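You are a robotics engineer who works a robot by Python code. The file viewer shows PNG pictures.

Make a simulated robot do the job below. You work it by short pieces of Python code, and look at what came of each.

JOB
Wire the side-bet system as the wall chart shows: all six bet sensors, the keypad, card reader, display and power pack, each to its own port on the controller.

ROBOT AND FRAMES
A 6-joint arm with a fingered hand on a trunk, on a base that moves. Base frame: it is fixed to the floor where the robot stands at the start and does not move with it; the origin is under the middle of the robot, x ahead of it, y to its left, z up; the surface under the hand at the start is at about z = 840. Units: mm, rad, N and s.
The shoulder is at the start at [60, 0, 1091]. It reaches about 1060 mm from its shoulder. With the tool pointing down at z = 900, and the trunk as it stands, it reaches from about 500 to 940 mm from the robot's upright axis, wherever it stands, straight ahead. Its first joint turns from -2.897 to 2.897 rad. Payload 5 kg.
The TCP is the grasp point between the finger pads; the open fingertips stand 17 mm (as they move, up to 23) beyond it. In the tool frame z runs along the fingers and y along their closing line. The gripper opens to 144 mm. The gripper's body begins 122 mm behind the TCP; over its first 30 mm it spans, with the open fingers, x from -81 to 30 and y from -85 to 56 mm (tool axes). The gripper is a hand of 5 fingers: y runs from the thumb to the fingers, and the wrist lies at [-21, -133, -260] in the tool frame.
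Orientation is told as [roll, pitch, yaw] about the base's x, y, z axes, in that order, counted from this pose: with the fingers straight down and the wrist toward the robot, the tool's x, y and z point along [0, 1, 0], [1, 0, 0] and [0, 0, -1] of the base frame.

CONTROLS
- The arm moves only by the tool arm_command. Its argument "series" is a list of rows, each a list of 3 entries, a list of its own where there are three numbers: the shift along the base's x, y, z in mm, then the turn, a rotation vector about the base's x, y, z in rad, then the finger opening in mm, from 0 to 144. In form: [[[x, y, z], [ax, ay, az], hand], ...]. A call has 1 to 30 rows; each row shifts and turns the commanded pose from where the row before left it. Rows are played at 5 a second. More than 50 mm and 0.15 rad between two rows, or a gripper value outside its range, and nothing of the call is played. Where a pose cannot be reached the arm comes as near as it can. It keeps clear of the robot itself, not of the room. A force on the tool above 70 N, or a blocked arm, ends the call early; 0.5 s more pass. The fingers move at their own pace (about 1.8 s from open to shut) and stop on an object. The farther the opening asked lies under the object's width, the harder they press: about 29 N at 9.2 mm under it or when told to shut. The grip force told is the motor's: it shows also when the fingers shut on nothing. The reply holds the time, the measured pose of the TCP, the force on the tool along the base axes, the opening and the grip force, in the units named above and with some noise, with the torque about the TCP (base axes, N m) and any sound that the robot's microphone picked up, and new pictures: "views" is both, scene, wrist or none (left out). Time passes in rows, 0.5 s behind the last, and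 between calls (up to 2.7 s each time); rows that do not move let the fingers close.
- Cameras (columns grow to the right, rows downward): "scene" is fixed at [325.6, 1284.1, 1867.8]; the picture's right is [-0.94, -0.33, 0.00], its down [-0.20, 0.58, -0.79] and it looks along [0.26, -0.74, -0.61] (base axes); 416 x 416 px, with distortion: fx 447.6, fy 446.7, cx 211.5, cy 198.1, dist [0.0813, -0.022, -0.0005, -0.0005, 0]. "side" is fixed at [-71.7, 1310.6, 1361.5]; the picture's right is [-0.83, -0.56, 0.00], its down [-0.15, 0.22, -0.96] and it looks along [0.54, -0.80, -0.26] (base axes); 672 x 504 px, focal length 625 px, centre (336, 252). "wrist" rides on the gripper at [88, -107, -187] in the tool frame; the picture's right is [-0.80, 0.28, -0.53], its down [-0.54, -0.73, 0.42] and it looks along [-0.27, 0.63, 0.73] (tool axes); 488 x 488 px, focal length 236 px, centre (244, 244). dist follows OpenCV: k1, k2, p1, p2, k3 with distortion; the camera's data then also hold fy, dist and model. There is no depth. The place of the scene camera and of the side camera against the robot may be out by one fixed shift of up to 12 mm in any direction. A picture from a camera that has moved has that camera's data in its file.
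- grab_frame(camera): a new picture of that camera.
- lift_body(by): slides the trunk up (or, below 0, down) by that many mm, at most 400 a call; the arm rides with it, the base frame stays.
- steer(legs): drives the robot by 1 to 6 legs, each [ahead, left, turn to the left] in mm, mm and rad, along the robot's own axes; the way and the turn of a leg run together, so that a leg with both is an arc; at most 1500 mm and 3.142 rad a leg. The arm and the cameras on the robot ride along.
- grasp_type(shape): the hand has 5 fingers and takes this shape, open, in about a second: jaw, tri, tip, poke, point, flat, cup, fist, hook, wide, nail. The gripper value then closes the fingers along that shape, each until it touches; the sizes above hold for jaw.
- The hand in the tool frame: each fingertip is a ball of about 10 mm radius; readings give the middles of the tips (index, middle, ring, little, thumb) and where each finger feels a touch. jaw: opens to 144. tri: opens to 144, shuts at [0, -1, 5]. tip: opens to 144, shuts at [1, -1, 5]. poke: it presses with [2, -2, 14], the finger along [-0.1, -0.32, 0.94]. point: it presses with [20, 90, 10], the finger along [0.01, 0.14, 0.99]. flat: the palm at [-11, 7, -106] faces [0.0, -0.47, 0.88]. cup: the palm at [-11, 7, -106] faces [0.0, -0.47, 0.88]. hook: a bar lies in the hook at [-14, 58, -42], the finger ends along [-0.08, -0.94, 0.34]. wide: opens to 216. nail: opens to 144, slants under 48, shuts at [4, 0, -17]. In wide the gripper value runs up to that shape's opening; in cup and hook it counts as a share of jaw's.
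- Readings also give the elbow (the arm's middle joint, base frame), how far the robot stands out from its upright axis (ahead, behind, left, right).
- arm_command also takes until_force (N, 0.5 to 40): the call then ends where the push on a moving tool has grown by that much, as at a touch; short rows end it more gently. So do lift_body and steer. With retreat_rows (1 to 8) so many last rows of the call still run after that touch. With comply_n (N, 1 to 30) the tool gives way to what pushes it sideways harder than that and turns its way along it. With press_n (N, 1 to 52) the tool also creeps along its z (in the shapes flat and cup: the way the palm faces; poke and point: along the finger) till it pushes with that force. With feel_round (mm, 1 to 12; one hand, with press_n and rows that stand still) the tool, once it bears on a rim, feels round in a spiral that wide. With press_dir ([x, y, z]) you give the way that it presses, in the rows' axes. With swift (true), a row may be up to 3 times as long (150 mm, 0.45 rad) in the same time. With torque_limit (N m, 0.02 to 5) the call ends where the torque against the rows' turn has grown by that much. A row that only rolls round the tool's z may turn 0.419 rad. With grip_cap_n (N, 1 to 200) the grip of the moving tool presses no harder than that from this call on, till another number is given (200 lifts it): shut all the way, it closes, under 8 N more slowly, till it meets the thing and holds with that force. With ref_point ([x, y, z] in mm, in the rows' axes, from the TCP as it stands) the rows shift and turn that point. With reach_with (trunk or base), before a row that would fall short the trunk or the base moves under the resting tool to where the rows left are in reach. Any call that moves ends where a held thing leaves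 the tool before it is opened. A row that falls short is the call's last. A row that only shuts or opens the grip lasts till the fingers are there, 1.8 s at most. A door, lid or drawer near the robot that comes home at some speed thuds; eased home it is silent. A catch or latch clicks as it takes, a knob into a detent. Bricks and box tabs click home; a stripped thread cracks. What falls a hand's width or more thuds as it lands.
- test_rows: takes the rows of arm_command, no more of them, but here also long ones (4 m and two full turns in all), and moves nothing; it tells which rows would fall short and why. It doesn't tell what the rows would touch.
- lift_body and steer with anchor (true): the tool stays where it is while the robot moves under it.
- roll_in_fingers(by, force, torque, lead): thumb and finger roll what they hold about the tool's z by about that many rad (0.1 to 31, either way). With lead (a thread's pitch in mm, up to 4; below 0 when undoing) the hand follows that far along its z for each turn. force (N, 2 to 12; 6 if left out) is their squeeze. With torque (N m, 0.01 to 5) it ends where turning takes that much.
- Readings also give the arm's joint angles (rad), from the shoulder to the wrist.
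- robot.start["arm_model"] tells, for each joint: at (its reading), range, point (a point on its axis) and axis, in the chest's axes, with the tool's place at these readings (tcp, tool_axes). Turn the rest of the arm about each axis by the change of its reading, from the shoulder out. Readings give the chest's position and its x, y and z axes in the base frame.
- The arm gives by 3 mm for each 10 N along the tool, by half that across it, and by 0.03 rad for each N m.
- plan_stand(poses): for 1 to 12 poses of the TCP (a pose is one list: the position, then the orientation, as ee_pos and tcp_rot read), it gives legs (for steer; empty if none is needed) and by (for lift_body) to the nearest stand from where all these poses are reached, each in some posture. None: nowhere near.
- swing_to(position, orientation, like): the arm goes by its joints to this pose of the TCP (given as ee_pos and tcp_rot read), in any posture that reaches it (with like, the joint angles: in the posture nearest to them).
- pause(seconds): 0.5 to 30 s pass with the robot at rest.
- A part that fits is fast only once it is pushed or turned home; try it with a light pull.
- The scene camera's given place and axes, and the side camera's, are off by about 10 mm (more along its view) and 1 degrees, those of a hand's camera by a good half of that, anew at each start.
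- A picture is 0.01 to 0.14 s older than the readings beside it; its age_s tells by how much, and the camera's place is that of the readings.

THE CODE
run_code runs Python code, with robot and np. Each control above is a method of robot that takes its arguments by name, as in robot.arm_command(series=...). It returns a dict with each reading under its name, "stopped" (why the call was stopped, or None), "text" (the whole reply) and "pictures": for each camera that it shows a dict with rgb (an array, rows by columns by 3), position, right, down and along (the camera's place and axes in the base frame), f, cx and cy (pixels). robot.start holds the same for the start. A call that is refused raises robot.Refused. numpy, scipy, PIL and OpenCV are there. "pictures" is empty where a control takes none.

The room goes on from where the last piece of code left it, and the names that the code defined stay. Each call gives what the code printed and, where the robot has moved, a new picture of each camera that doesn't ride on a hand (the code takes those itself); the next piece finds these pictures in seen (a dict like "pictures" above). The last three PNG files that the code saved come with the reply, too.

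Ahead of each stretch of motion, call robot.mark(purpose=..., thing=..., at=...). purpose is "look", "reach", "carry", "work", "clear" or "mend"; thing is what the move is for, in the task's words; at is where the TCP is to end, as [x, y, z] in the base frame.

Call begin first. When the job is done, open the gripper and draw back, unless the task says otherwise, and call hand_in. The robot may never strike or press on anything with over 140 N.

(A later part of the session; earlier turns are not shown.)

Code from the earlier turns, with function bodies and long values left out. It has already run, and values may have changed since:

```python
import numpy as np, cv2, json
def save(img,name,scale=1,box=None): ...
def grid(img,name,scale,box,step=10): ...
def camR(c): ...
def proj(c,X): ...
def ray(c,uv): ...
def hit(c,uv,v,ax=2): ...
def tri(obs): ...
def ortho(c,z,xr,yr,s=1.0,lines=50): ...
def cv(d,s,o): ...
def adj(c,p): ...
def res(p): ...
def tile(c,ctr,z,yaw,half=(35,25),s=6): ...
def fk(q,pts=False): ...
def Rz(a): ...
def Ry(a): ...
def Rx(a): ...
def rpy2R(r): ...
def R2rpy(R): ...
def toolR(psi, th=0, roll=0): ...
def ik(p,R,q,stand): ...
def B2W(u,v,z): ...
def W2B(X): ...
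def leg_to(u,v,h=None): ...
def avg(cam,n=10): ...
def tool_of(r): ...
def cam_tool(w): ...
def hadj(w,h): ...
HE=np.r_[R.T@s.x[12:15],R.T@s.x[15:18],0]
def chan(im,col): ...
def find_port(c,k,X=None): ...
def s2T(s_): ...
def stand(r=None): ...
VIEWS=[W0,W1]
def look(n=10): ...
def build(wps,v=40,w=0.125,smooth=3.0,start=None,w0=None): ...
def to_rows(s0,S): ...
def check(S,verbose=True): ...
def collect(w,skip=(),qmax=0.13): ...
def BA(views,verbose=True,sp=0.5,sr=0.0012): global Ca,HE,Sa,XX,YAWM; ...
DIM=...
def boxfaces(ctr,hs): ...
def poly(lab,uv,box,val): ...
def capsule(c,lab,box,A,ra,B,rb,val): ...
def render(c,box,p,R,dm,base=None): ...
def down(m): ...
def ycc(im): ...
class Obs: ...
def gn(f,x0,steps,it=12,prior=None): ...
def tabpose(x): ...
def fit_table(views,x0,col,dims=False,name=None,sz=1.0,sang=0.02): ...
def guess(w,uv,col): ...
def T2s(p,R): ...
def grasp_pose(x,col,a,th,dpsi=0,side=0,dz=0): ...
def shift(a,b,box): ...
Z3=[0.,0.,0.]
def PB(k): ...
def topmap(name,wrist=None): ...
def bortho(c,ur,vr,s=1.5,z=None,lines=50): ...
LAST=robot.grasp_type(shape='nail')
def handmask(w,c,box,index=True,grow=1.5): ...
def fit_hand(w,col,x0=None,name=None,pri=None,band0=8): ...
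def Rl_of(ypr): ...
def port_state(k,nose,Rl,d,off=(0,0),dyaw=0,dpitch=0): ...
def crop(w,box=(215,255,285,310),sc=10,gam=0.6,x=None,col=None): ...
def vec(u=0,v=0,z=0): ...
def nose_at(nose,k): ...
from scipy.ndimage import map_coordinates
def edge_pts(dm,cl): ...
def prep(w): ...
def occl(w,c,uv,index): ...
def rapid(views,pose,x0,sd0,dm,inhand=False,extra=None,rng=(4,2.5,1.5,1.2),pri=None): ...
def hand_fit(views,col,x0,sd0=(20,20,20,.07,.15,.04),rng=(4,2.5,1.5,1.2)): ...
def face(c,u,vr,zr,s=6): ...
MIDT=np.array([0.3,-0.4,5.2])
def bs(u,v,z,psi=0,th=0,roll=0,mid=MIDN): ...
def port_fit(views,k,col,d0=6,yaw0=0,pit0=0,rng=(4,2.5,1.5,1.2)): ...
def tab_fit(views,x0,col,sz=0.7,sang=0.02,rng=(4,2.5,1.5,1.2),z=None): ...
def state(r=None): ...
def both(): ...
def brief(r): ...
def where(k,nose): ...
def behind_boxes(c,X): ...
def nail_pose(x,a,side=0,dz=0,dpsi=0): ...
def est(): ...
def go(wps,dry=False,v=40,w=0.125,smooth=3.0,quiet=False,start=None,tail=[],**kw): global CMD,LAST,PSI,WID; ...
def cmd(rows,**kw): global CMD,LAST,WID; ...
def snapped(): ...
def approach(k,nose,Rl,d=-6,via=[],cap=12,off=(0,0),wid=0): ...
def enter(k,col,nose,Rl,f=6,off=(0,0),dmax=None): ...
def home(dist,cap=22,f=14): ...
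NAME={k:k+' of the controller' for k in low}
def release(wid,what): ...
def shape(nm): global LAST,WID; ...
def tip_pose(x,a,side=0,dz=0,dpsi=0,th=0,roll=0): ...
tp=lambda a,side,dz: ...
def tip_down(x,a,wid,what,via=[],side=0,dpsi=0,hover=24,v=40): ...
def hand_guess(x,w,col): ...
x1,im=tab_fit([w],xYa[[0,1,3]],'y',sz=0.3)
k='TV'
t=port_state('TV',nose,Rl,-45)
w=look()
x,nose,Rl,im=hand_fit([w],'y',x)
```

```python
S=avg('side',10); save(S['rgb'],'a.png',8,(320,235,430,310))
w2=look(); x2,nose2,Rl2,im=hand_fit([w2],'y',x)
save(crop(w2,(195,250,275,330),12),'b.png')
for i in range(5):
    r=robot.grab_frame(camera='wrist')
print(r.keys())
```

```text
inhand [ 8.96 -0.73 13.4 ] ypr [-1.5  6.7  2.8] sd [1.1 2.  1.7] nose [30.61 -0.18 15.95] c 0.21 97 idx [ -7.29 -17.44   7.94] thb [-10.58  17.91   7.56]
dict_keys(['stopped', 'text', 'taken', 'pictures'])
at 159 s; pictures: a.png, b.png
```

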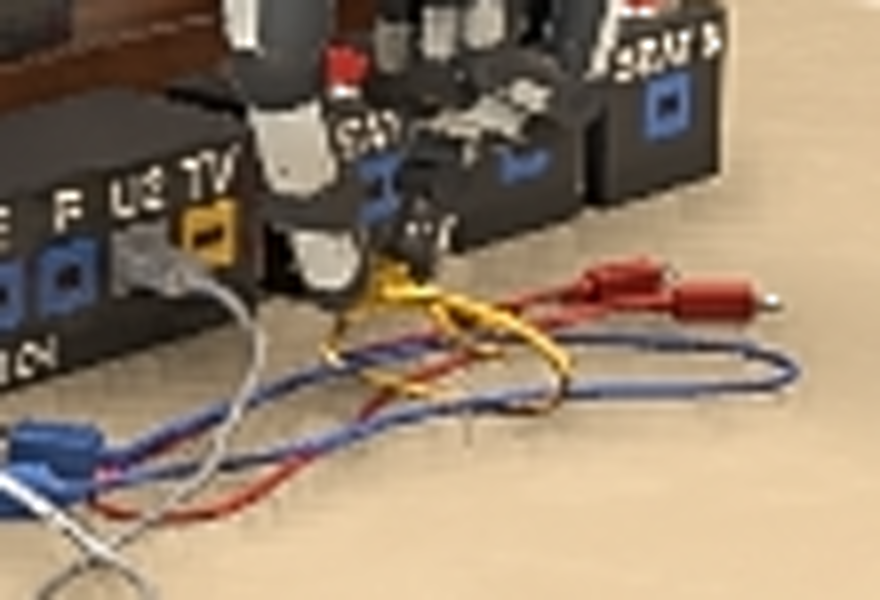

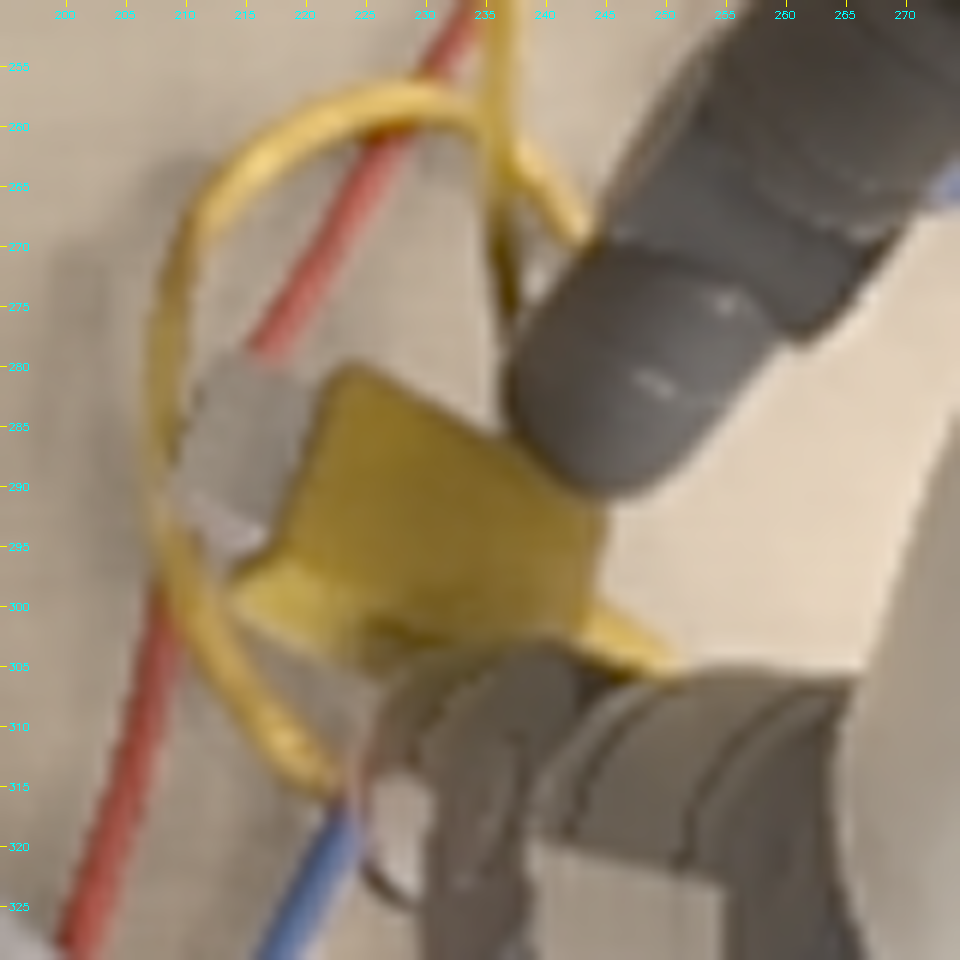

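```python
def port_state2(k,nose,Rl,d,off=(0,0),dyaw=0): return port_state(k,nose,Rl,d,off,dyaw)
def approach(k,nose,Rl,d=-6,via=[],cap=12,off=(0,0),wid=0,dyaw=0):
    t=port_state(k,nose,Rl,d,off,dyaw)
    go(via+[(*port_state(k,nose,Rl,d-14,off,dyaw),wid,30),(*t,wid,7)],smooth=2,grip_cap_n=cap); print('   nose',where(k,nose))
def enter(k,col,nose,Rl,f=6,off=(0,0),dmax=None,dyaw=0):
    robot.mark(purpose='work',thing='push the plug into port '+NAME[k],at=[float(x) for x in B2W(*port_state(k,nose,Rl,DIM[col][3]-1)[:3])])
    go([(*port_state(k,nose,Rl,-3,off,dyaw),0,3),(*port_state(k,nose,Rl,DIM[col][3]+1 if dmax is None else dmax,off,dyaw),0,2)],smooth=0.5,until_force=f,quiet=True)
    d=where(k,nose); print('   nose',d); return d
x=(x+x2)/2; Rl=Rl_of(x[3:]); nose=x[:3]+Rl[:,0]*(DIM['y'][0]/2+DIM['y'][3])
approach('TV',nose,Rl,d=-6,cap=12,dyaw=0.025)
w=look(); x3,nose3,Rl3,im=hand_fit([w],'y',x); print(where('TV',nose3))
save(np.hstack([im,cv2.resize(crop(w,(185,240,285,340),5),(500,500))]),'a.png')
S=avg('side',10); save(S['rgb'],'b.png',10,(320,235,390,290))
```

```text
rows 5 ikerr 0.0 margins [2.65 1.7  0.82 1.75 1.6  1.58] min|j6| 1.19 maxstep 0.05 end [ 0.2   0.27  0.    1.71 -1.12  1.2   1.41]
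t 160.1 pos [ -45.5 -153.1  886.1] F [-0.1 -0.2 -0.1] T [ 0.02  0.02 -0.03] w 15.6 g 11.6 tips [2.1, 16.9, 5.5] [-0.1, -18.5, 3.8]
   > touch: [[1.8, 9.7, 7.7], -, -, -, [0.5, -9.7, 5.9]]
   err [ 0.37 -0.59 -1.51] [-0.1  0.3  0. ]
   nose [-5.56 -0.61 -1.34]
inhand [ 8.94 -0.86 13.81] ypr [-1.1  4.5  3. ] sd [1.2 2.3 1.8] nose [30.67 -0.45 15.53] c 0.23 95 idx [ -7.15 -17.45   8.69] thb [-10.13  17.93   8.32]
[-5.57 -0.61 -1.18]
at 160 s; pictures: scene, side, a.png, b.png
```

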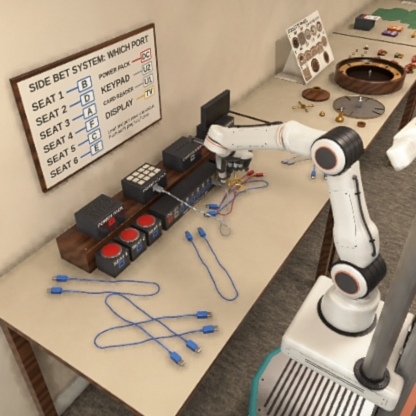

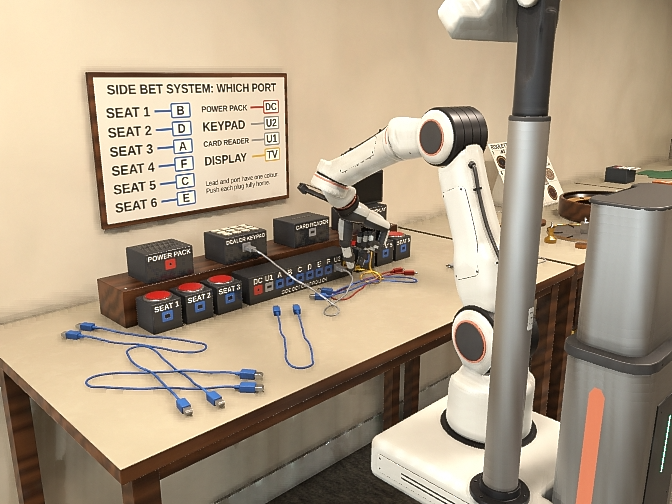

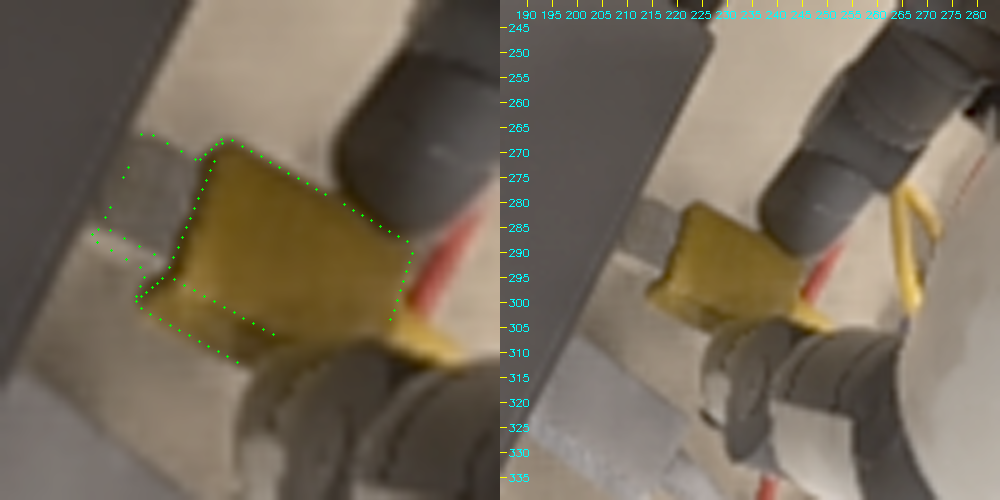

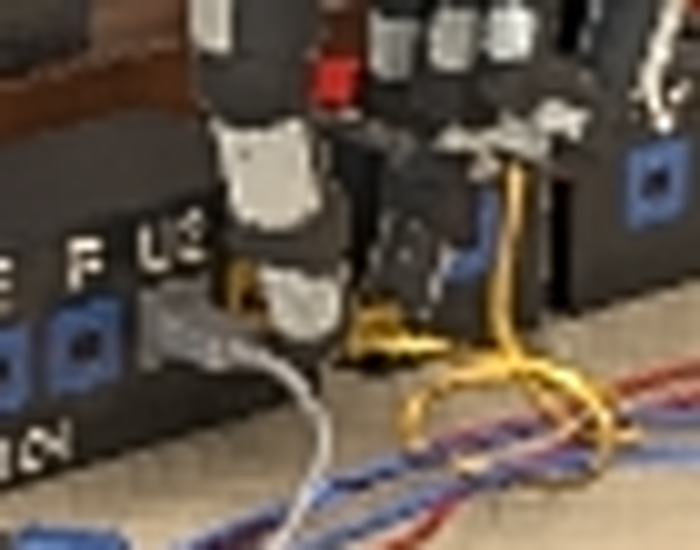

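```python
d=enter('TV','y',nose,Rl,f=6,off=(0.2,0.4),dyaw=0.025)
w=look(); xp,pp,im=port_fit([w],'TV','y',d0=max(0,d[0]))
save(np.hstack([im,cv2.resize(crop(w,(185,240,285,340),5),(500,500))]),'a.png')
```

```text
t 161.6 pos [ -41.6 -152.9  887.6] F [-3.1 -0.  -0.5] T [ 0.03  0.01 -0.04] w 16.3 g 11.5 tips [2.1, 16.2, 6.2] [0.0, -20.7, 4.0]
   > touch: [[2.1, 9.0, 7.0], -, -, -, [1.2, -11.4, 6.5]]
   > stopped in row 5: the force on the tool changed by as much as was asked; the commanded pose now lies on the row's line, as far along as the tool got
   nose [-1.42 -0.28  0.19]
TV gap 9.65 off [0.53 0.14] ypr [ 0.8  3.3 -0.2] sd [0.21 0.41 0.56] [1.1 1.8 1.9] c 0.16 77
at 162 s; pictures: scene, side, a.png
```

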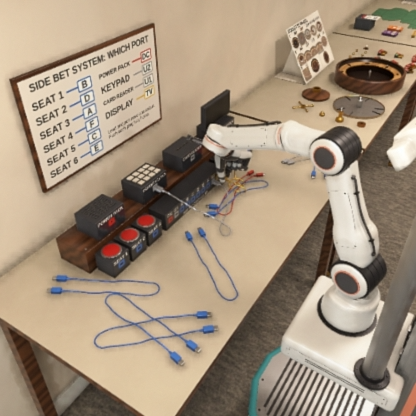

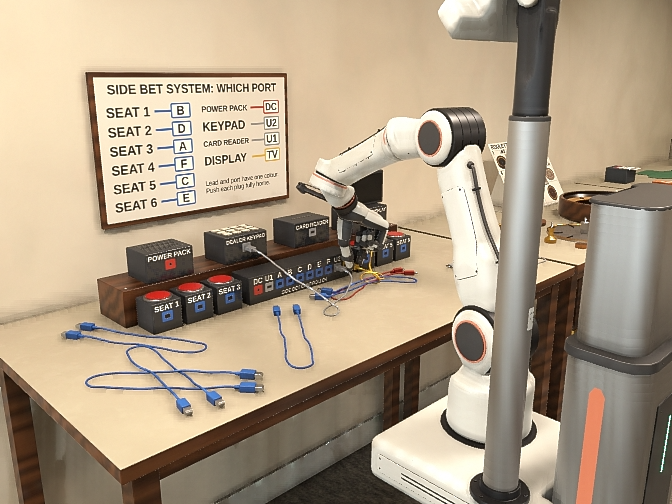

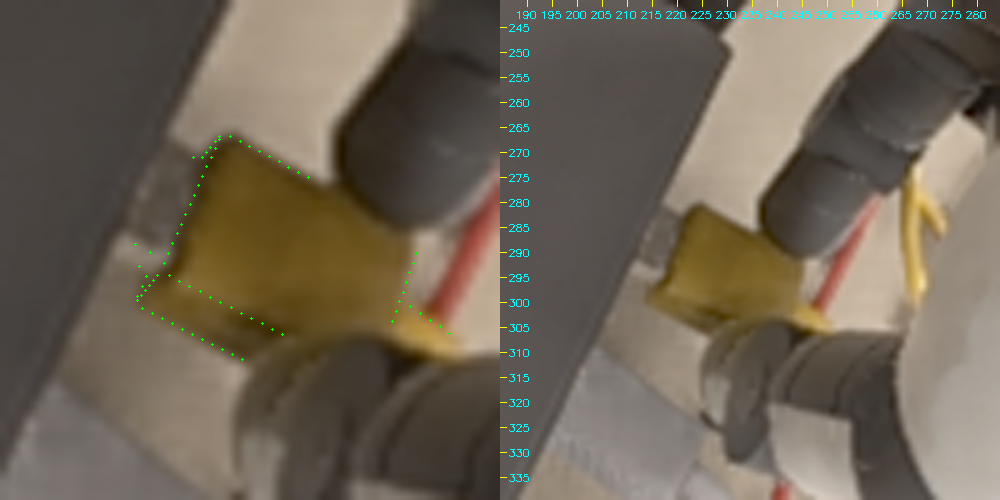

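```python
def hand_fit(views,col,x0,sd0=(20,20,20,.07,.15,.04),rng=(4,2.5,1.5,1.2),zg=None,szg=0.5,smid=0.7,ft=None):
    dm=DIM[col]; ft=np.array(views[-1]['r']['fingertips'],float) if ft is None else ft; mid=(ft[0]+ft[4])/2+[0,0.4,0]; dl=ft[0]-ft[4]
    def pose(x,w): tp,tR=cam_tool(w); return tp+tR@x[:3],tR@Rl_of(x[3:])
    pri=np.array(x0,float); pri[3]=np.arctan2(dl[0],dl[1])*.5; pri[5]=np.arctan2(dl[2],dl[1])
    def ex(y):
        R=Rl_of(y[3:]); q=R.T@(mid-y[:3]); r=[q[1]/smid]
        if zg is not None: r.append(((y[:3]+R[:,0]*q[0])[2]-zg)/szg)
        return r
    x,sd,im,c,n=rapid(views,pose,x0,np.array(sd0),dm,True,ex,rng,pri)
    Rl=Rl_of(x[3:]); nose=x[:3]+Rl[:,0]*(dm[0]/2+dm[3])
    print('inhand',x[:3],'ypr',np.degrees(x[3:]).round(1),'sd',np.degrees(sd[3:]).round(1),'nose',nose,'c',round(c,2),n,'idx',Rl.T@(ft[0]-x[:3]),'thb',Rl.T@(ft[4]-x[:3]))
    return x,nose,Rl,im
for ww in VIEWS[-6:]:
    xx,nn,RR,im=hand_fit([ww],'y',x,zg=11.4)
print(where('TV',nn))
xu,pu,im2=port_fit([w],'U2','g',d0=8.5,yaw0=-0.04)
save(np.hstack([im,im2]),'a.png')
```

```text
inhand [ 8.62 -1.67 12.15] ypr [-0.8  6.3  3.5] sd [1.  1.9 1.9] nose [30.28 -1.36 14.54] c 0.23 101 idx [ -7.52 -18.19   6.78] thb [-10.2   19.04   6.62]
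inhand [ 8.81 -1.24 11.78] ypr [-0.6  4.7  0.6] sd [1.1 2.  1.5] nose [30.54 -1.   13.58] c 0.21 106 idx [ -7.83 -17.86   6.15] thb [-9.18 19.14  7.35]
inhand [ 9.27 -1.38 12.38] ypr [-0.4  6.2  3.2] sd [1.2 2.3 1.6] nose [30.94 -1.25 14.74] c 0.24 101 idx [ -7.76 -17.96   7.1 ] thb [-10.35  17.45   6.54]
inhand [ 9.25 -1.22 12.51] ypr [-1.1  6.7  3. ] sd [1.1 2.1 1.6] nose [30.9  -0.79 15.04] c 0.22 96 idx [ -7.56 -17.9    7.13] thb [-10.64  17.47   6.62]
inhand [ 9.29 -1.6  12.41] ypr [-1.6  5.5  3.3] sd [1.1 2.2 1.7] nose [30.98 -1.   14.51] c 0.24 93 idx [ -7.31 -18.3    7.31] thb [-10.64  17.05   6.64]
inhand [ 9.   -1.92 12.3 ] ypr [-0.7  7.4  3. ] sd [1.1 2.1 1.8] nose [30.62 -1.65 15.1 ] c 0.21 89 idx [ -7.4  -17.91   6.14] thb [-10.23  19.01   6.07]
[-1.58  0.93  0.72]
U2 gap 3.64 off [ 0.72 -0.06] ypr [-5.5 -1.5  0.4] sd [0.55 0.51 0.58] [1.9 4.  2.2] c 0.16 52
at 162 s; pictures: a.png
```

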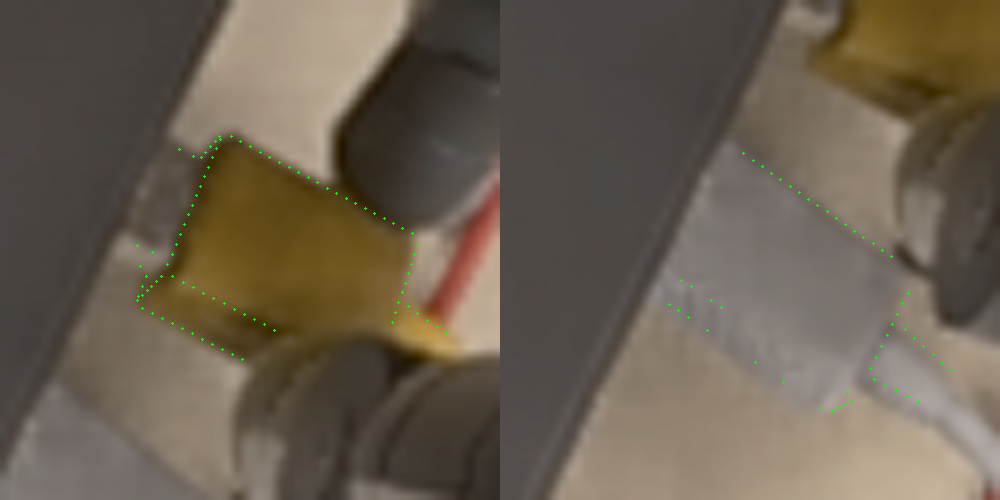

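```python
ims=[]
for ww in VIEWS[-4:]:
    xu,pu,im2=port_fit([ww],'U2','g',d0=8.5,yaw0=-0.04); ims.append(im2)
save(np.hstack(ims),'a.png',0.7)
print(PB('U2'),PB('TV'))
def edge_u(ww,vs,z=908):
    c=hadj(ww,HE); G=ww['rgb'].astype(float).mean(2); out=[]
    for v in vs:
        us=np.arange(-16,2,0.1); P=np.array([[B2W(u,v+dv,z) for u in us] for dv in np.linspace(-4,4,9)]); q=proj(c,P)
        pr=map_coordinates(G,[q[...,1],q[...,0]],order=1).mean(0); g=np.abs(np.gradient(cv2.GaussianBlur(pr[None],(0,0),4)[0])); out.append(us[g.argmax()])
    return np.round(out,1)
for ww in VIEWS[-4:]: print(edge_u(ww,[-165,-150,-100,-80,-60,-40]))
save(crop(w,(170,255,260,360),9),'b.png')
```

```text
U2 gap 2.24 off [0.62 0.01] ypr [-9.3 -1.8 -0. ] sd [0.18 0.33 0.57] [1.1 2.6 2.2] c 0.11 78
U2 gap 2.25 off [0.61 0.02] ypr [-9.4 -1.8  0. ] sd [0.18 0.33 0.57] [1.1 2.6 2.2] c 0.12 83
U2 gap 3.32 off [ 0.56 -0.03] ypr [-6.5  0.   0. ] sd [0.4  0.39 0.58] [1.9 4.  2.1] c 0.09 58
U2 gap 3.64 off [ 0.72 -0.06] ypr [-5.5 -1.5  0.4] sd [0.55 0.51 0.58] [1.9 4.  2.2] c 0.16 52
[  -7.37 -119.94  875.46] [  -7.34 -152.93  875.47]
[-6.9 -6.9 -6.6 -6.9 -6.8 -6.9]
[-6.9 -6.9 -6.6 -6.9 -6.9 -6.9]
[-7.7 -7.8 -7.8 -7.7 -7.7 -7.8]
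[-7.1 -7.2 -7.3 -7.4 -7.4 -7.4]
at 162 s; pictures: a.png, b.png
```

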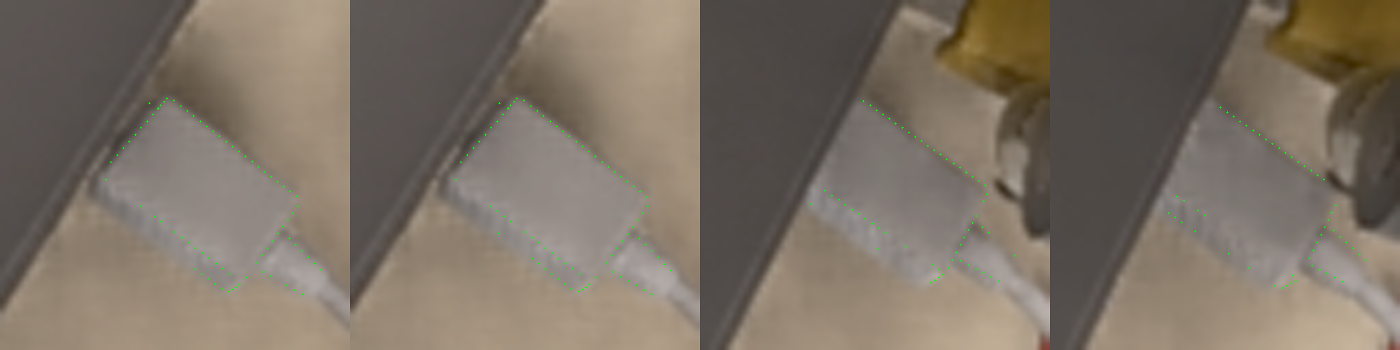

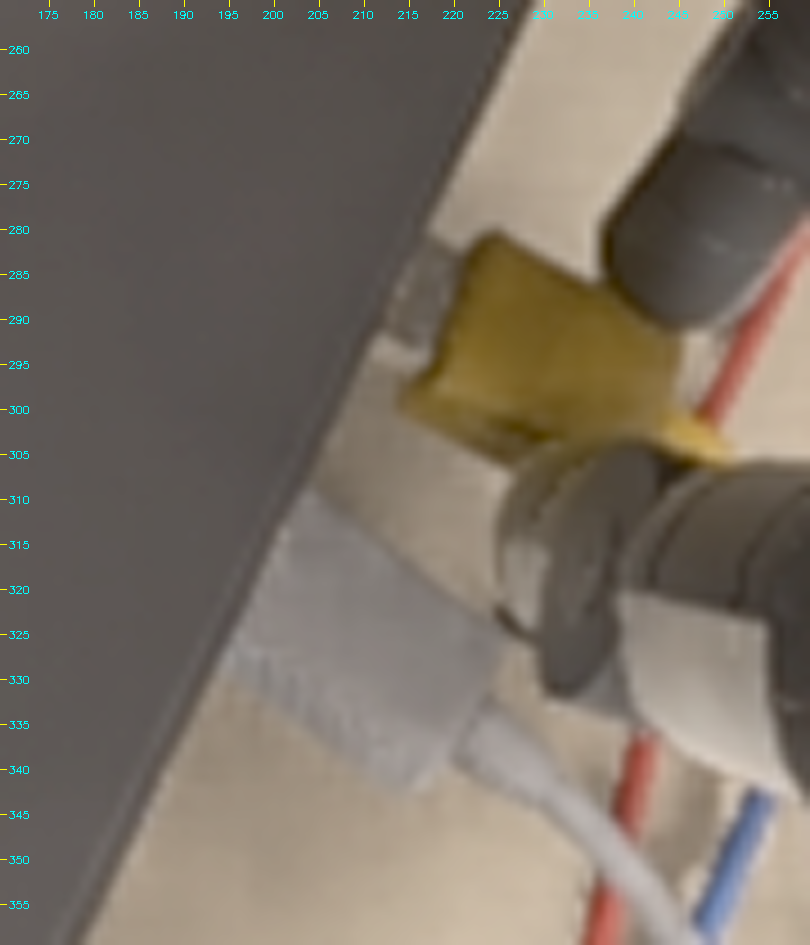

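```python
cmd([[vec(-2.0,-0.3,-0.3),Z3,0.],[vec(0,-0.8,-1.1),Z3,0.]]+[[vec(1.5),Z3,0.]]*6,until_force=6,grip_cap_n=12)
w=look(); xx,nn,RR,im=hand_fit([w],'y',xx,zg=11.4); print(where('TV',nn))
xp,pp,im2=port_fit([w],'TV','y',d0=max(0,where('TV',nn)[0]))
save(np.hstack([im,im2]),'a.png')
```

```text
t 163.9 pos [ -36.8 -155.5  886.9] F [-2.9  0.5  0. ] T [0.02 0.02 0.03] w 16.3 g 11.9 tips [2.1, 16.2, 6.2] [0.0, -20.7, 4.0]
   > touch: [[0.7, 8.6, 6.6], -, -, -, [0.4, -12.0, 6.2]]
   > stopped in row 8: the force on the tool changed by as much as was asked; the commanded pose now lies on the row's line, as far along as the tool got
inhand [ 8.67 -2.2  12.22] ypr [1.1 6.7 3.8] sd [1.3 2.4 1.7] nose [30.32 -2.63 14.75] c 0.17 75 idx [ -7.59 -17.88   6.37] thb [-9.2  19.1   5.96]
[ 1.92  0.21 -0.02]
TV gap 7.05 off [ 0.91 -0.04] ypr [3.3 1.5 0.4] sd [0.26 0.41 0.57] [1.2 1.8 1.8] c 0.1 62
at 164 s; pictures: scene, side, a.png
```

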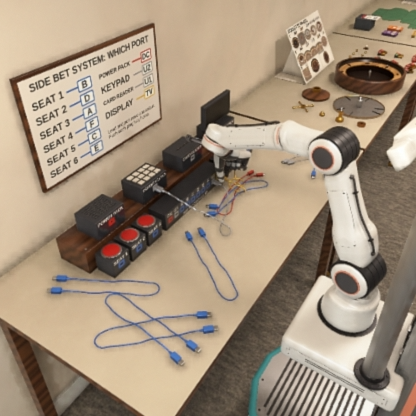

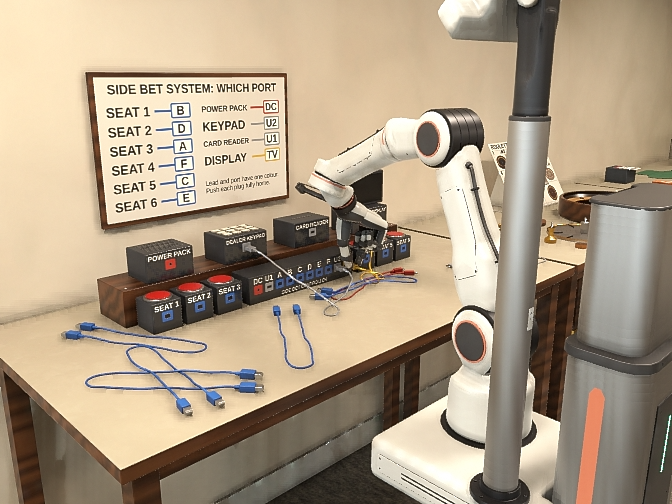

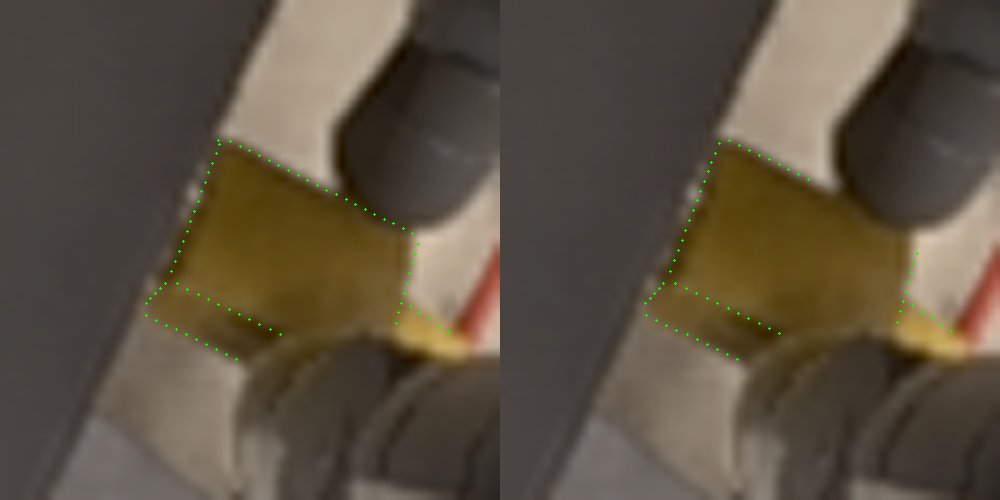

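```python
cmd([[vec(0.6,0.6,0),Z3,0.],[vec(1.2,0.4,0),Z3,0.]]+[[vec(1.4),Z3,0.]]*6,until_force=13,grip_cap_n=21)
print(snapped())
w=look(); xx,nn,RR,im=hand_fit([w],'y',xx,zg=11.4); print(where('TV',nn))
xp,pp,im2=port_fit([w],'TV','y',d0=max(0,where('TV',nn)[0]))
save(np.hstack([im,im2]),'a.png'); save(crop(w,(170,255,270,360),8),'b.png')
```

```text
t 166.1 pos [ -32.7 -155.3  886. ] F [-6.5 -0.4  1.5] T [ 0.01  0.   -0.04] w 17.1 g 21.3 tips [1.5, 15.0, 5.2] [0.0, -20.7, 4.0]
   > touch: [[0.7, 8.5, 6.6], -, -, -, [0.0, -11.9, 5.4]]
   > heard: snap
   > stopped in row 8: the force on the tool changed by as much as was asked; the commanded pose now lies on the row's line, as far along as the tool got
True
inhand [ 7.78 -3.37 11.19] ypr [ 0.7 -2.8  3. ] sd [2.7 5.1 2. ] nose [29.55 -3.62 10.12] c 0.15 31 idx [ -6.19 -17.94   7.24] thb [-7.21 17.79  6.64]
[6.14 0.8  3.95]
TV gap 1.36 off [-0.12  0.08] ypr [ 5.4 -0.   0.5] sd [0.63 0.52 0.58] [2.6 4.  2.1] c 0.1 23
at 166 s; pictures: scene, side, a.png, b.png
```

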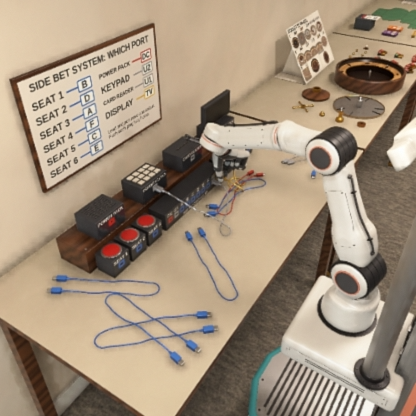

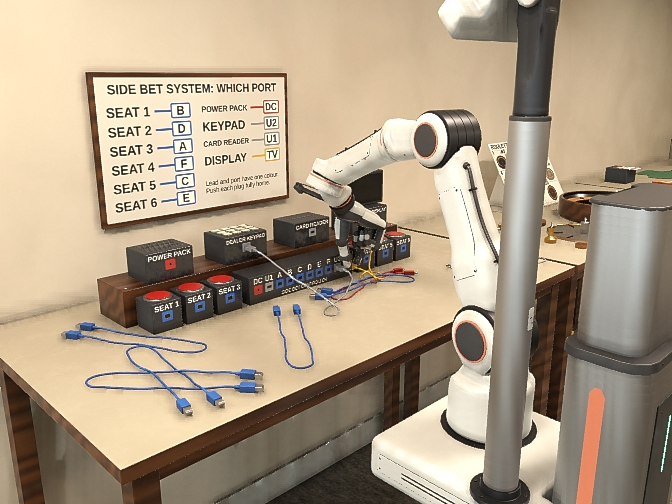

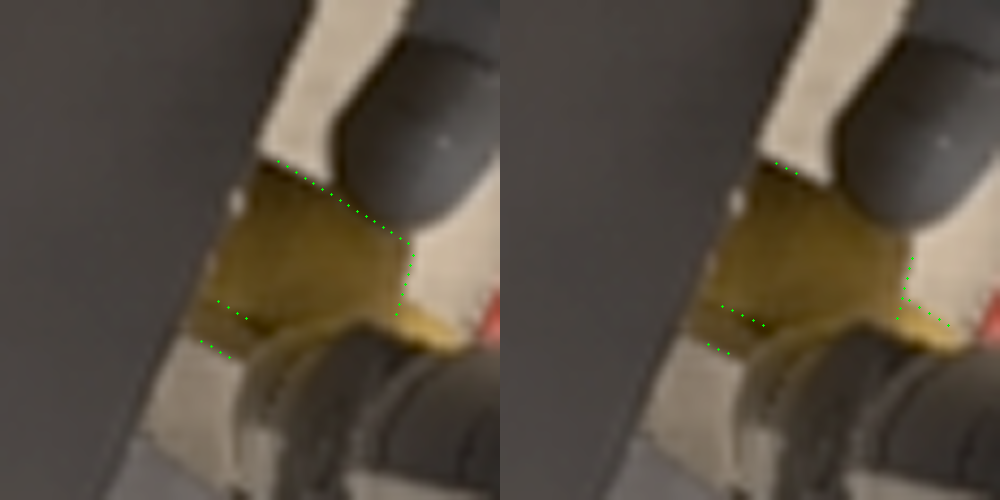

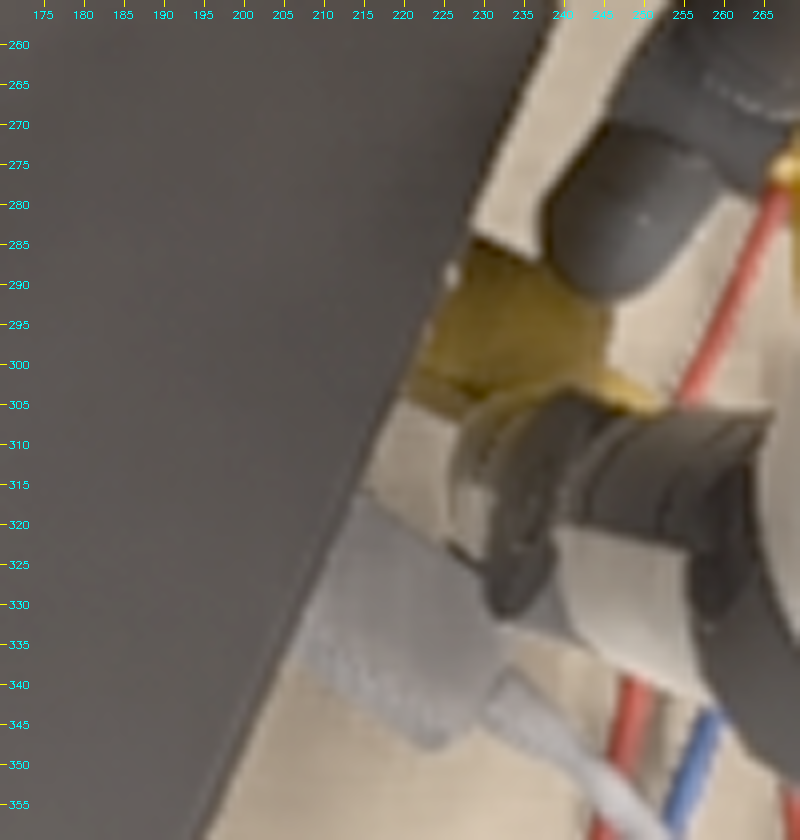

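```python
release(23,'yellow plug in the TV port')
s_=both()
go([(s_[0]-3,s_[1],s_[2]+16,s_[3],0.06,0,23,12),(-75,-135,912,0,0.03,0,23,30)],smooth=2)
w=look(); xu,pu,im=port_fit([w],'U2','g',d0=8.5,yaw0=-0.12); xp,pp,im2=port_fit([w],'TV','y',d0=7)
save(np.hstack([im,im2]),'a.png'); save(w['rgb'],'b.png',2)
```

```text
t 167.3 pos [ -31.2 -153.6  884.4] F [-0.5 -1.6  1.5] T [-0.02  0.02 -0.01] w 25.5 g 0.1 tips [1.6, 18.3, 4.9] [-0.8, -20.6, 2.3]
   > touch: [[0.7, 10.0, 6.1], -, -, -, [1.8, -24.0, 6.9]]
rows 5 ikerr 0.0 margins [2.66 1.7  0.9  1.76 1.47 1.63] min|j6| 1.23 maxstep 0.07 end [ 0.18  0.23  0.    1.67 -1.09  1.39  1.25]
t 168.8 pos [ -77.2 -132.1  912.2] F [-0.5 -0.1  0.6] T [-0.02  0.02  0.  ] w 24.4 g 0.0 tips [0.8, 20.9, 5.8] [0.0, -23.1, 4.2]
   err [-1.68  1.46  0.54] [ 0.2  0.1 -0. ]
U2 gap 2.23 off [1.52 0.02] ypr [-10.5   0.5  -0.1] sd [0.26 0.37 0.58] [1.7 3.8 2.2] c 0.16 82
TV gap 1.67 off [1.56 0.17] ypr [ 0.9  2.4 -1.6] sd [0.21 0.38 0.57] [1.5 2.8 1.7] c 0.21 90
at 169 s; pictures: scene, side, a.png, b.png
```

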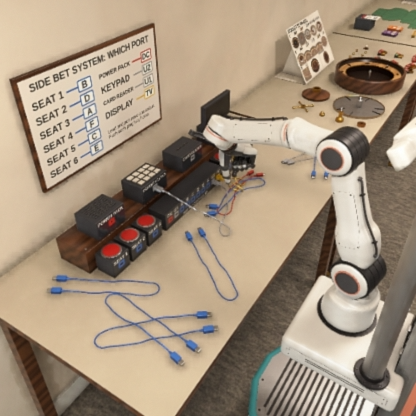

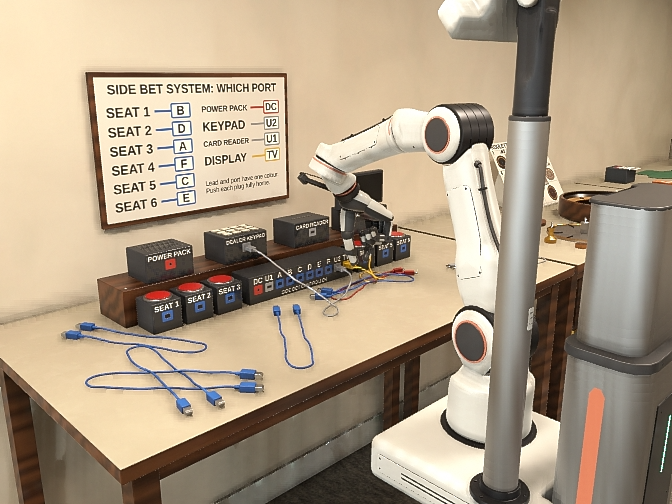

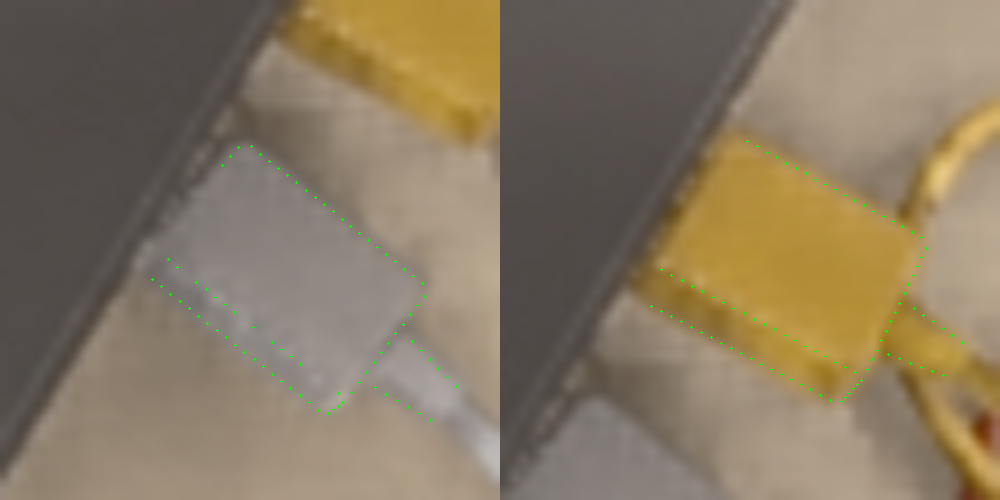

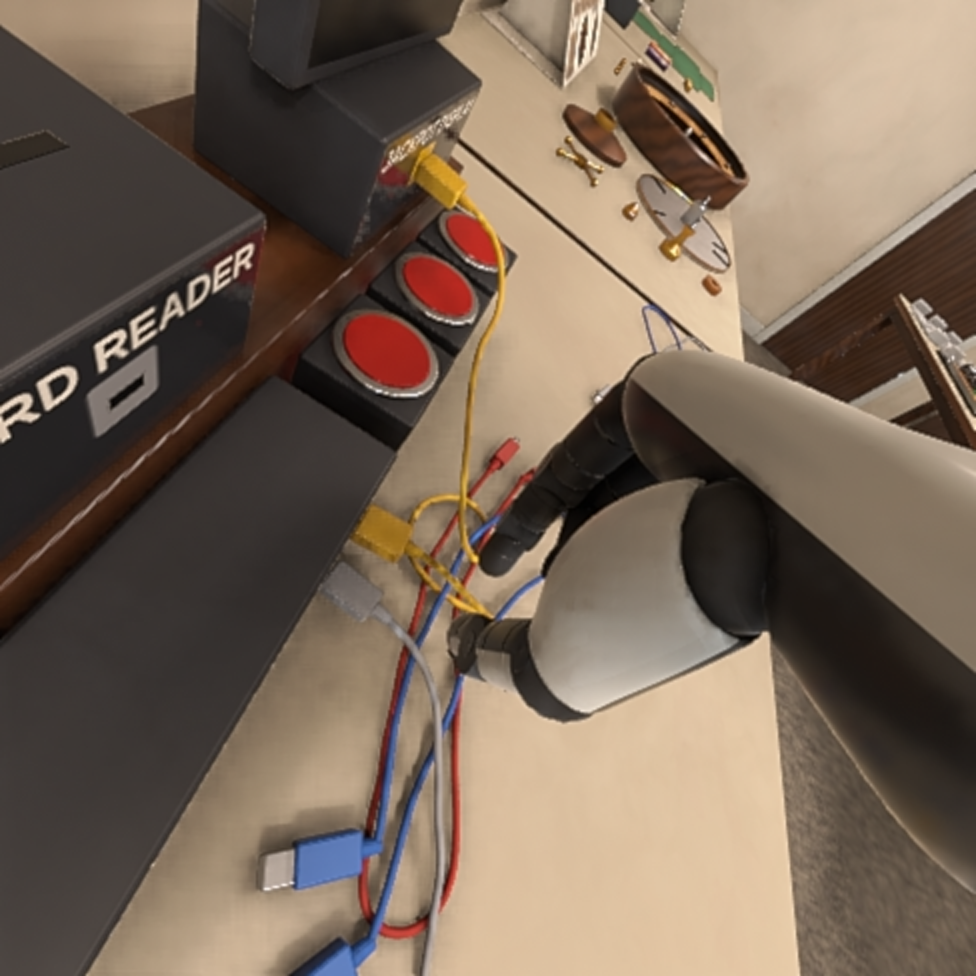

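```python
p1=bs(-48,-112.3,897,-0.17,0,-0.027,mid=MIDT); p2=bs(-47.5,-112.3,877.3,-0.17,0,-0.027,mid=MIDT)
robot.mark(purpose='mend',thing='straighten the keypad plug in U2 and press it home',at=[float(q) for q in B2W(*bs(-42,-119.9,877.3,0,0,-0.027,mid=MIDT)[:3])])
go([(*p1,10,25),(*p2,10,8)],smooth=1.5)
w=look(); save(crop(w,(185,255,285,350),9),'a.png'); xu,pu,im=port_fit([w],'U2','g',d0=8,yaw0=-0.17); save(im,'b.png')
```

```text
rows 6 ikerr 0.0 margins [2.7  1.66 0.93 1.69 1.24 1.64] min|j6| 1.44 maxstep 0.12 end [ 0.11  0.4   0.    1.51 -1.17  1.6   1.36]
t 170.6 pos [ -48.4 -109.9  881.5] F [-0.1  0.3  0.5] T [ 0.04 -0.    0.  ] w 7.8 g 0.1 tips [0.5, 14.9, 5.6] [0.4, -15.9, 4.9]
   err [-0.43  0.86 -0.34] [ 0.1  0.2 -0. ]
U2 gap 2.63 off [-0.1   0.18] ypr [-11.5   2.1  -0.4] sd [0.49 0.54 0.57] [1.9 3.1 2.2] c 0.12 55
at 171 s; pictures: scene, side, a.png, b.png
```

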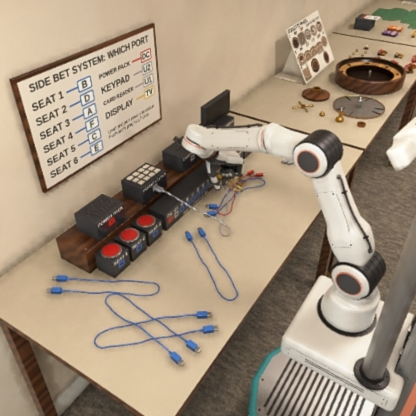

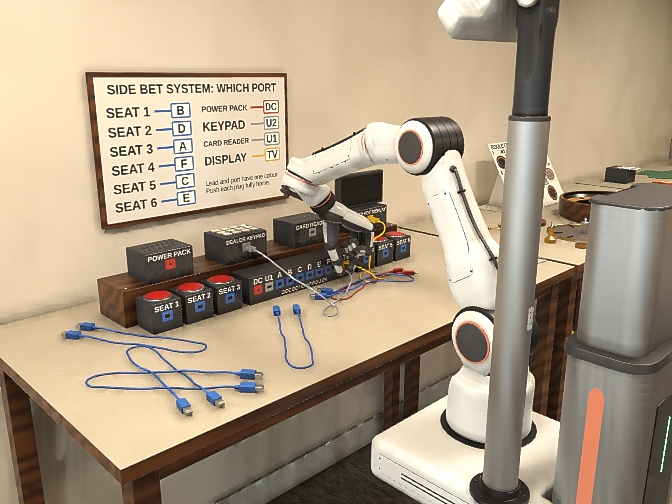

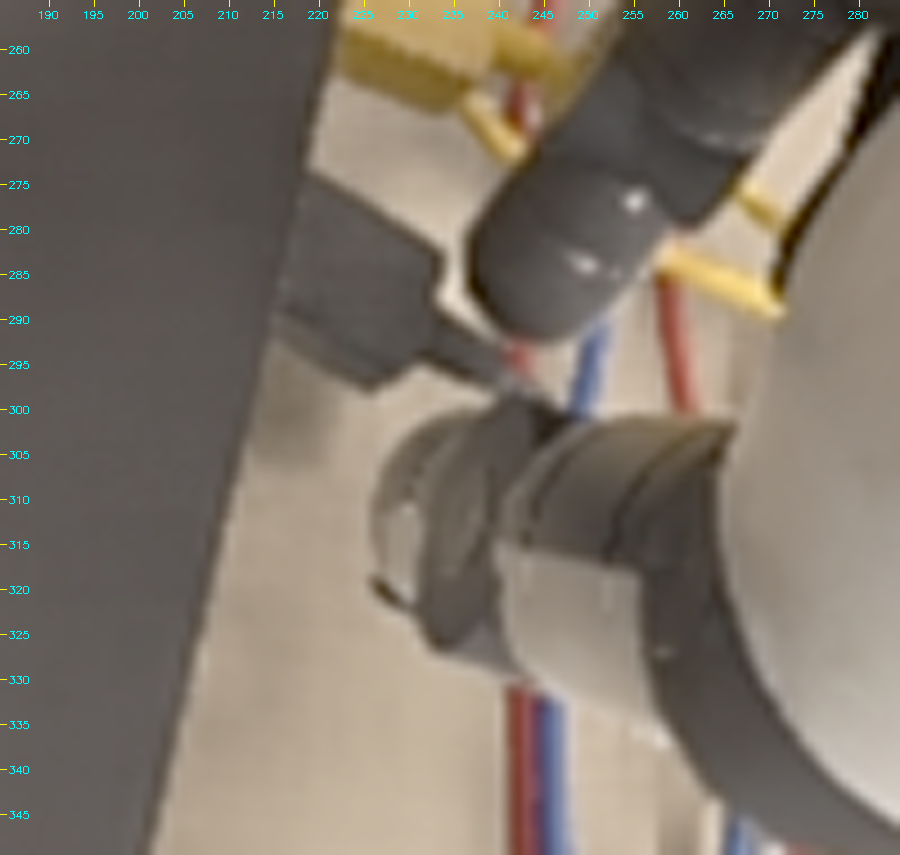

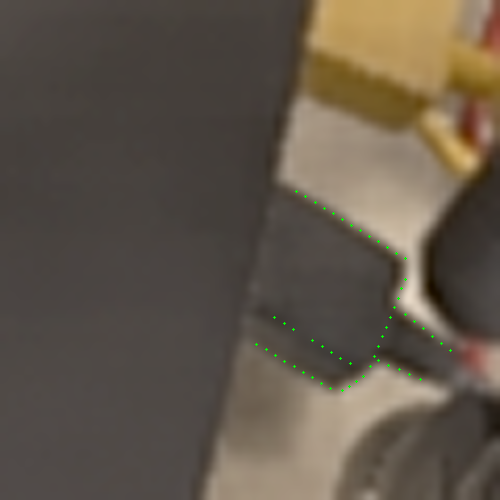

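```python
f=lambda u,v,ps: (*bs(u,v,877.3,ps,0,-0.027,mid=MIDT),10)
go([(*f(-44,-114.5,-0.15),3),(*f(-43,-120.3,0),2.5),(*f(-33,-120.3,0),2)],smooth=0.5,until_force=13,w=0.06)
w=look(); save(crop(w,(185,255,285,350),9),'a.png'); xu,pu,im=port_fit([w],'U2','g',d0=8.5,yaw0=-0.02); save(im,'b.png')
```

```text
rows 10 ikerr 0.0 margins [2.73 1.66 0.98 1.7  1.28 1.64] min|j6| 1.43 maxstep 0.06 end [ 0.13  0.38  0.    1.55 -1.13  1.44  1.29]
t 173.0 pos [ -43.2 -119.8  882.6] F [-7.1  0.1  1.1] T [ 0.01  0.   -0.03] w 10.0 g 8.4 tips [2.5, 13.0, 4.9] [-1.7, -15.3, 3.1]
   > touch: [[6.1, 11.6, 3.7], -, -, -, [6.1, -10.0, 4.0]]
   > stopped in row 9: the force on the tool changed by as much as was asked; the commanded pose now lies on the row's line, as far along as the tool got
U2 gap 3.84 off [0.31 0.08] ypr [-5.7  2.2 -0. ] sd [1.18 0.63 0.57] [2.7 4.1 1.8] c 0.09 32
at 173 s; pictures: scene, side, a.png, b.png
```

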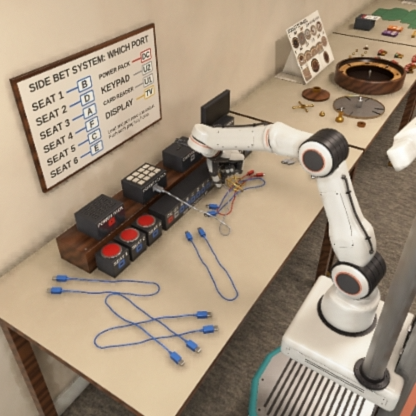

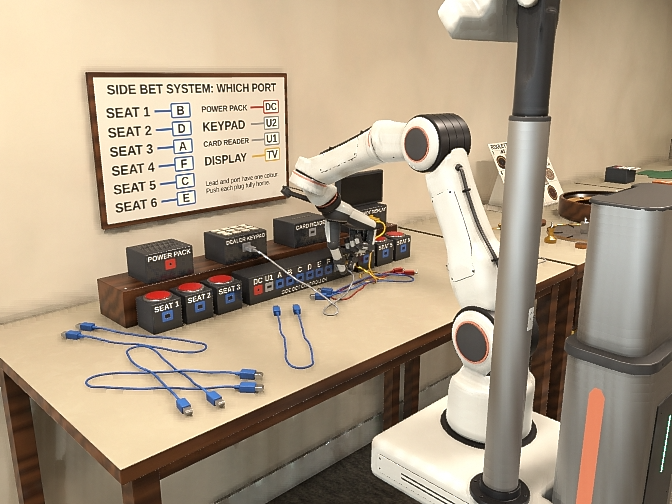

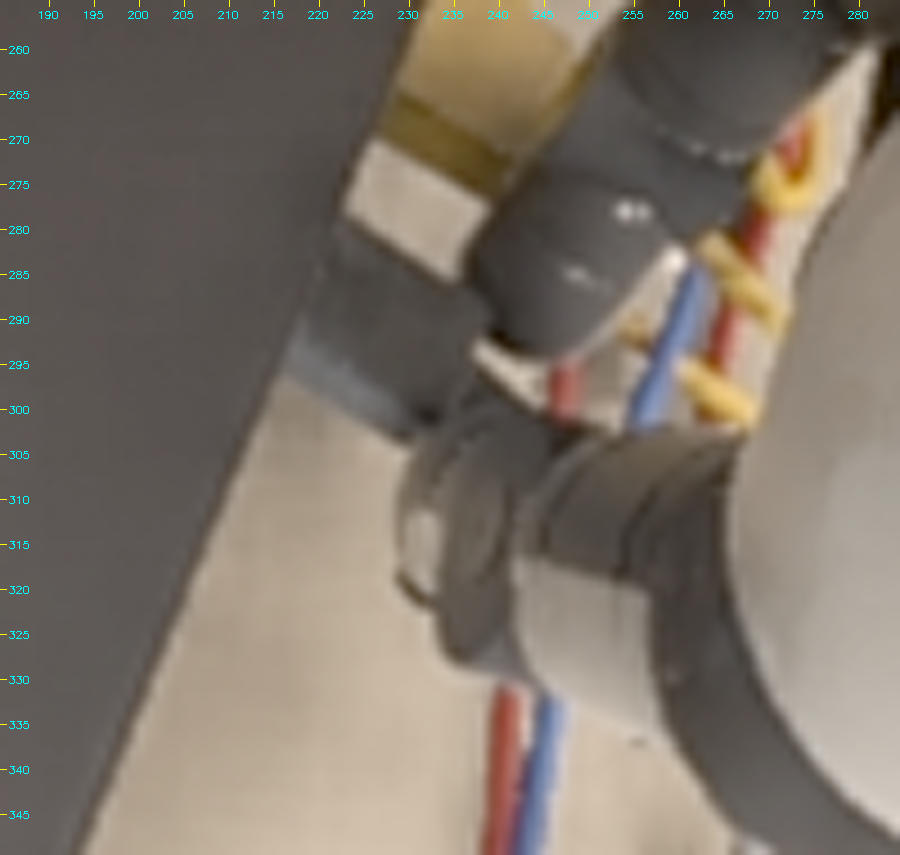

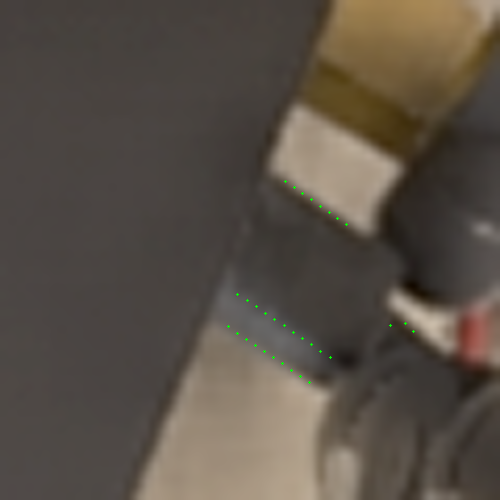

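```python
s_=both()
robot.mark(purpose='clear',thing='keypad plug in U2',at=[float(q) for q in B2W(-95,-85,925)])
go([(s_[0]-5,s_[1],s_[2]+1,0,0,-0.027,14,6),(s_[0]-7,s_[1]+1,s_[2]+22,0,0,-0.027,16,15),(-95,-85,925,0.2,0,-0.027,26,30)],smooth=1.5)
w=look(); xu,pu,im=port_fit([w],'U2','g',d0=8.5,yaw0=-0.05); xp,pp,im2=port_fit([w],'TV','y',d0=7)
save(np.hstack([im,im2]),'a.png'); save(w['rgb'],'b.png',2)
save(bortho(hadj(w,HE),(-260,0),(-330,190),s=2.6),'c.png')
```

```text
rows 6 ikerr 0.0 margins [2.73 1.56 0.76 1.73 1.41 1.71] min|j6| 1.33 maxstep 0.09 end [ 0.09  0.1   0.    1.81 -1.09  1.33  1.19]
t 174.6 pos [-93.9 -83.  926.7] F [-0.1 -0.1 -0.1] T [ 0.    0.03 -0.02] w 25.6 g 0.0 tips [0.6, 21.7, 4.9] [-0.7, -23.7, 4.3]
   err [1.51 1.01 1.81] [ 0.3  0.2 -0.1]
U2 gap 2.7 off [0.61 0.14] ypr [-1.6  1.3 -1. ] sd [0.15 0.48 0.56] [1.2 1.7 1.8] c 0.18 116
TV gap 1.61 off [0.5  0.24] ypr [-0.6  3.7 -1.4] sd [0.18 0.51 0.54] [1.3 1.6 1.4] c 0.16 119
at 175 s; pictures: scene, side, a.png, b.png, c.png
```

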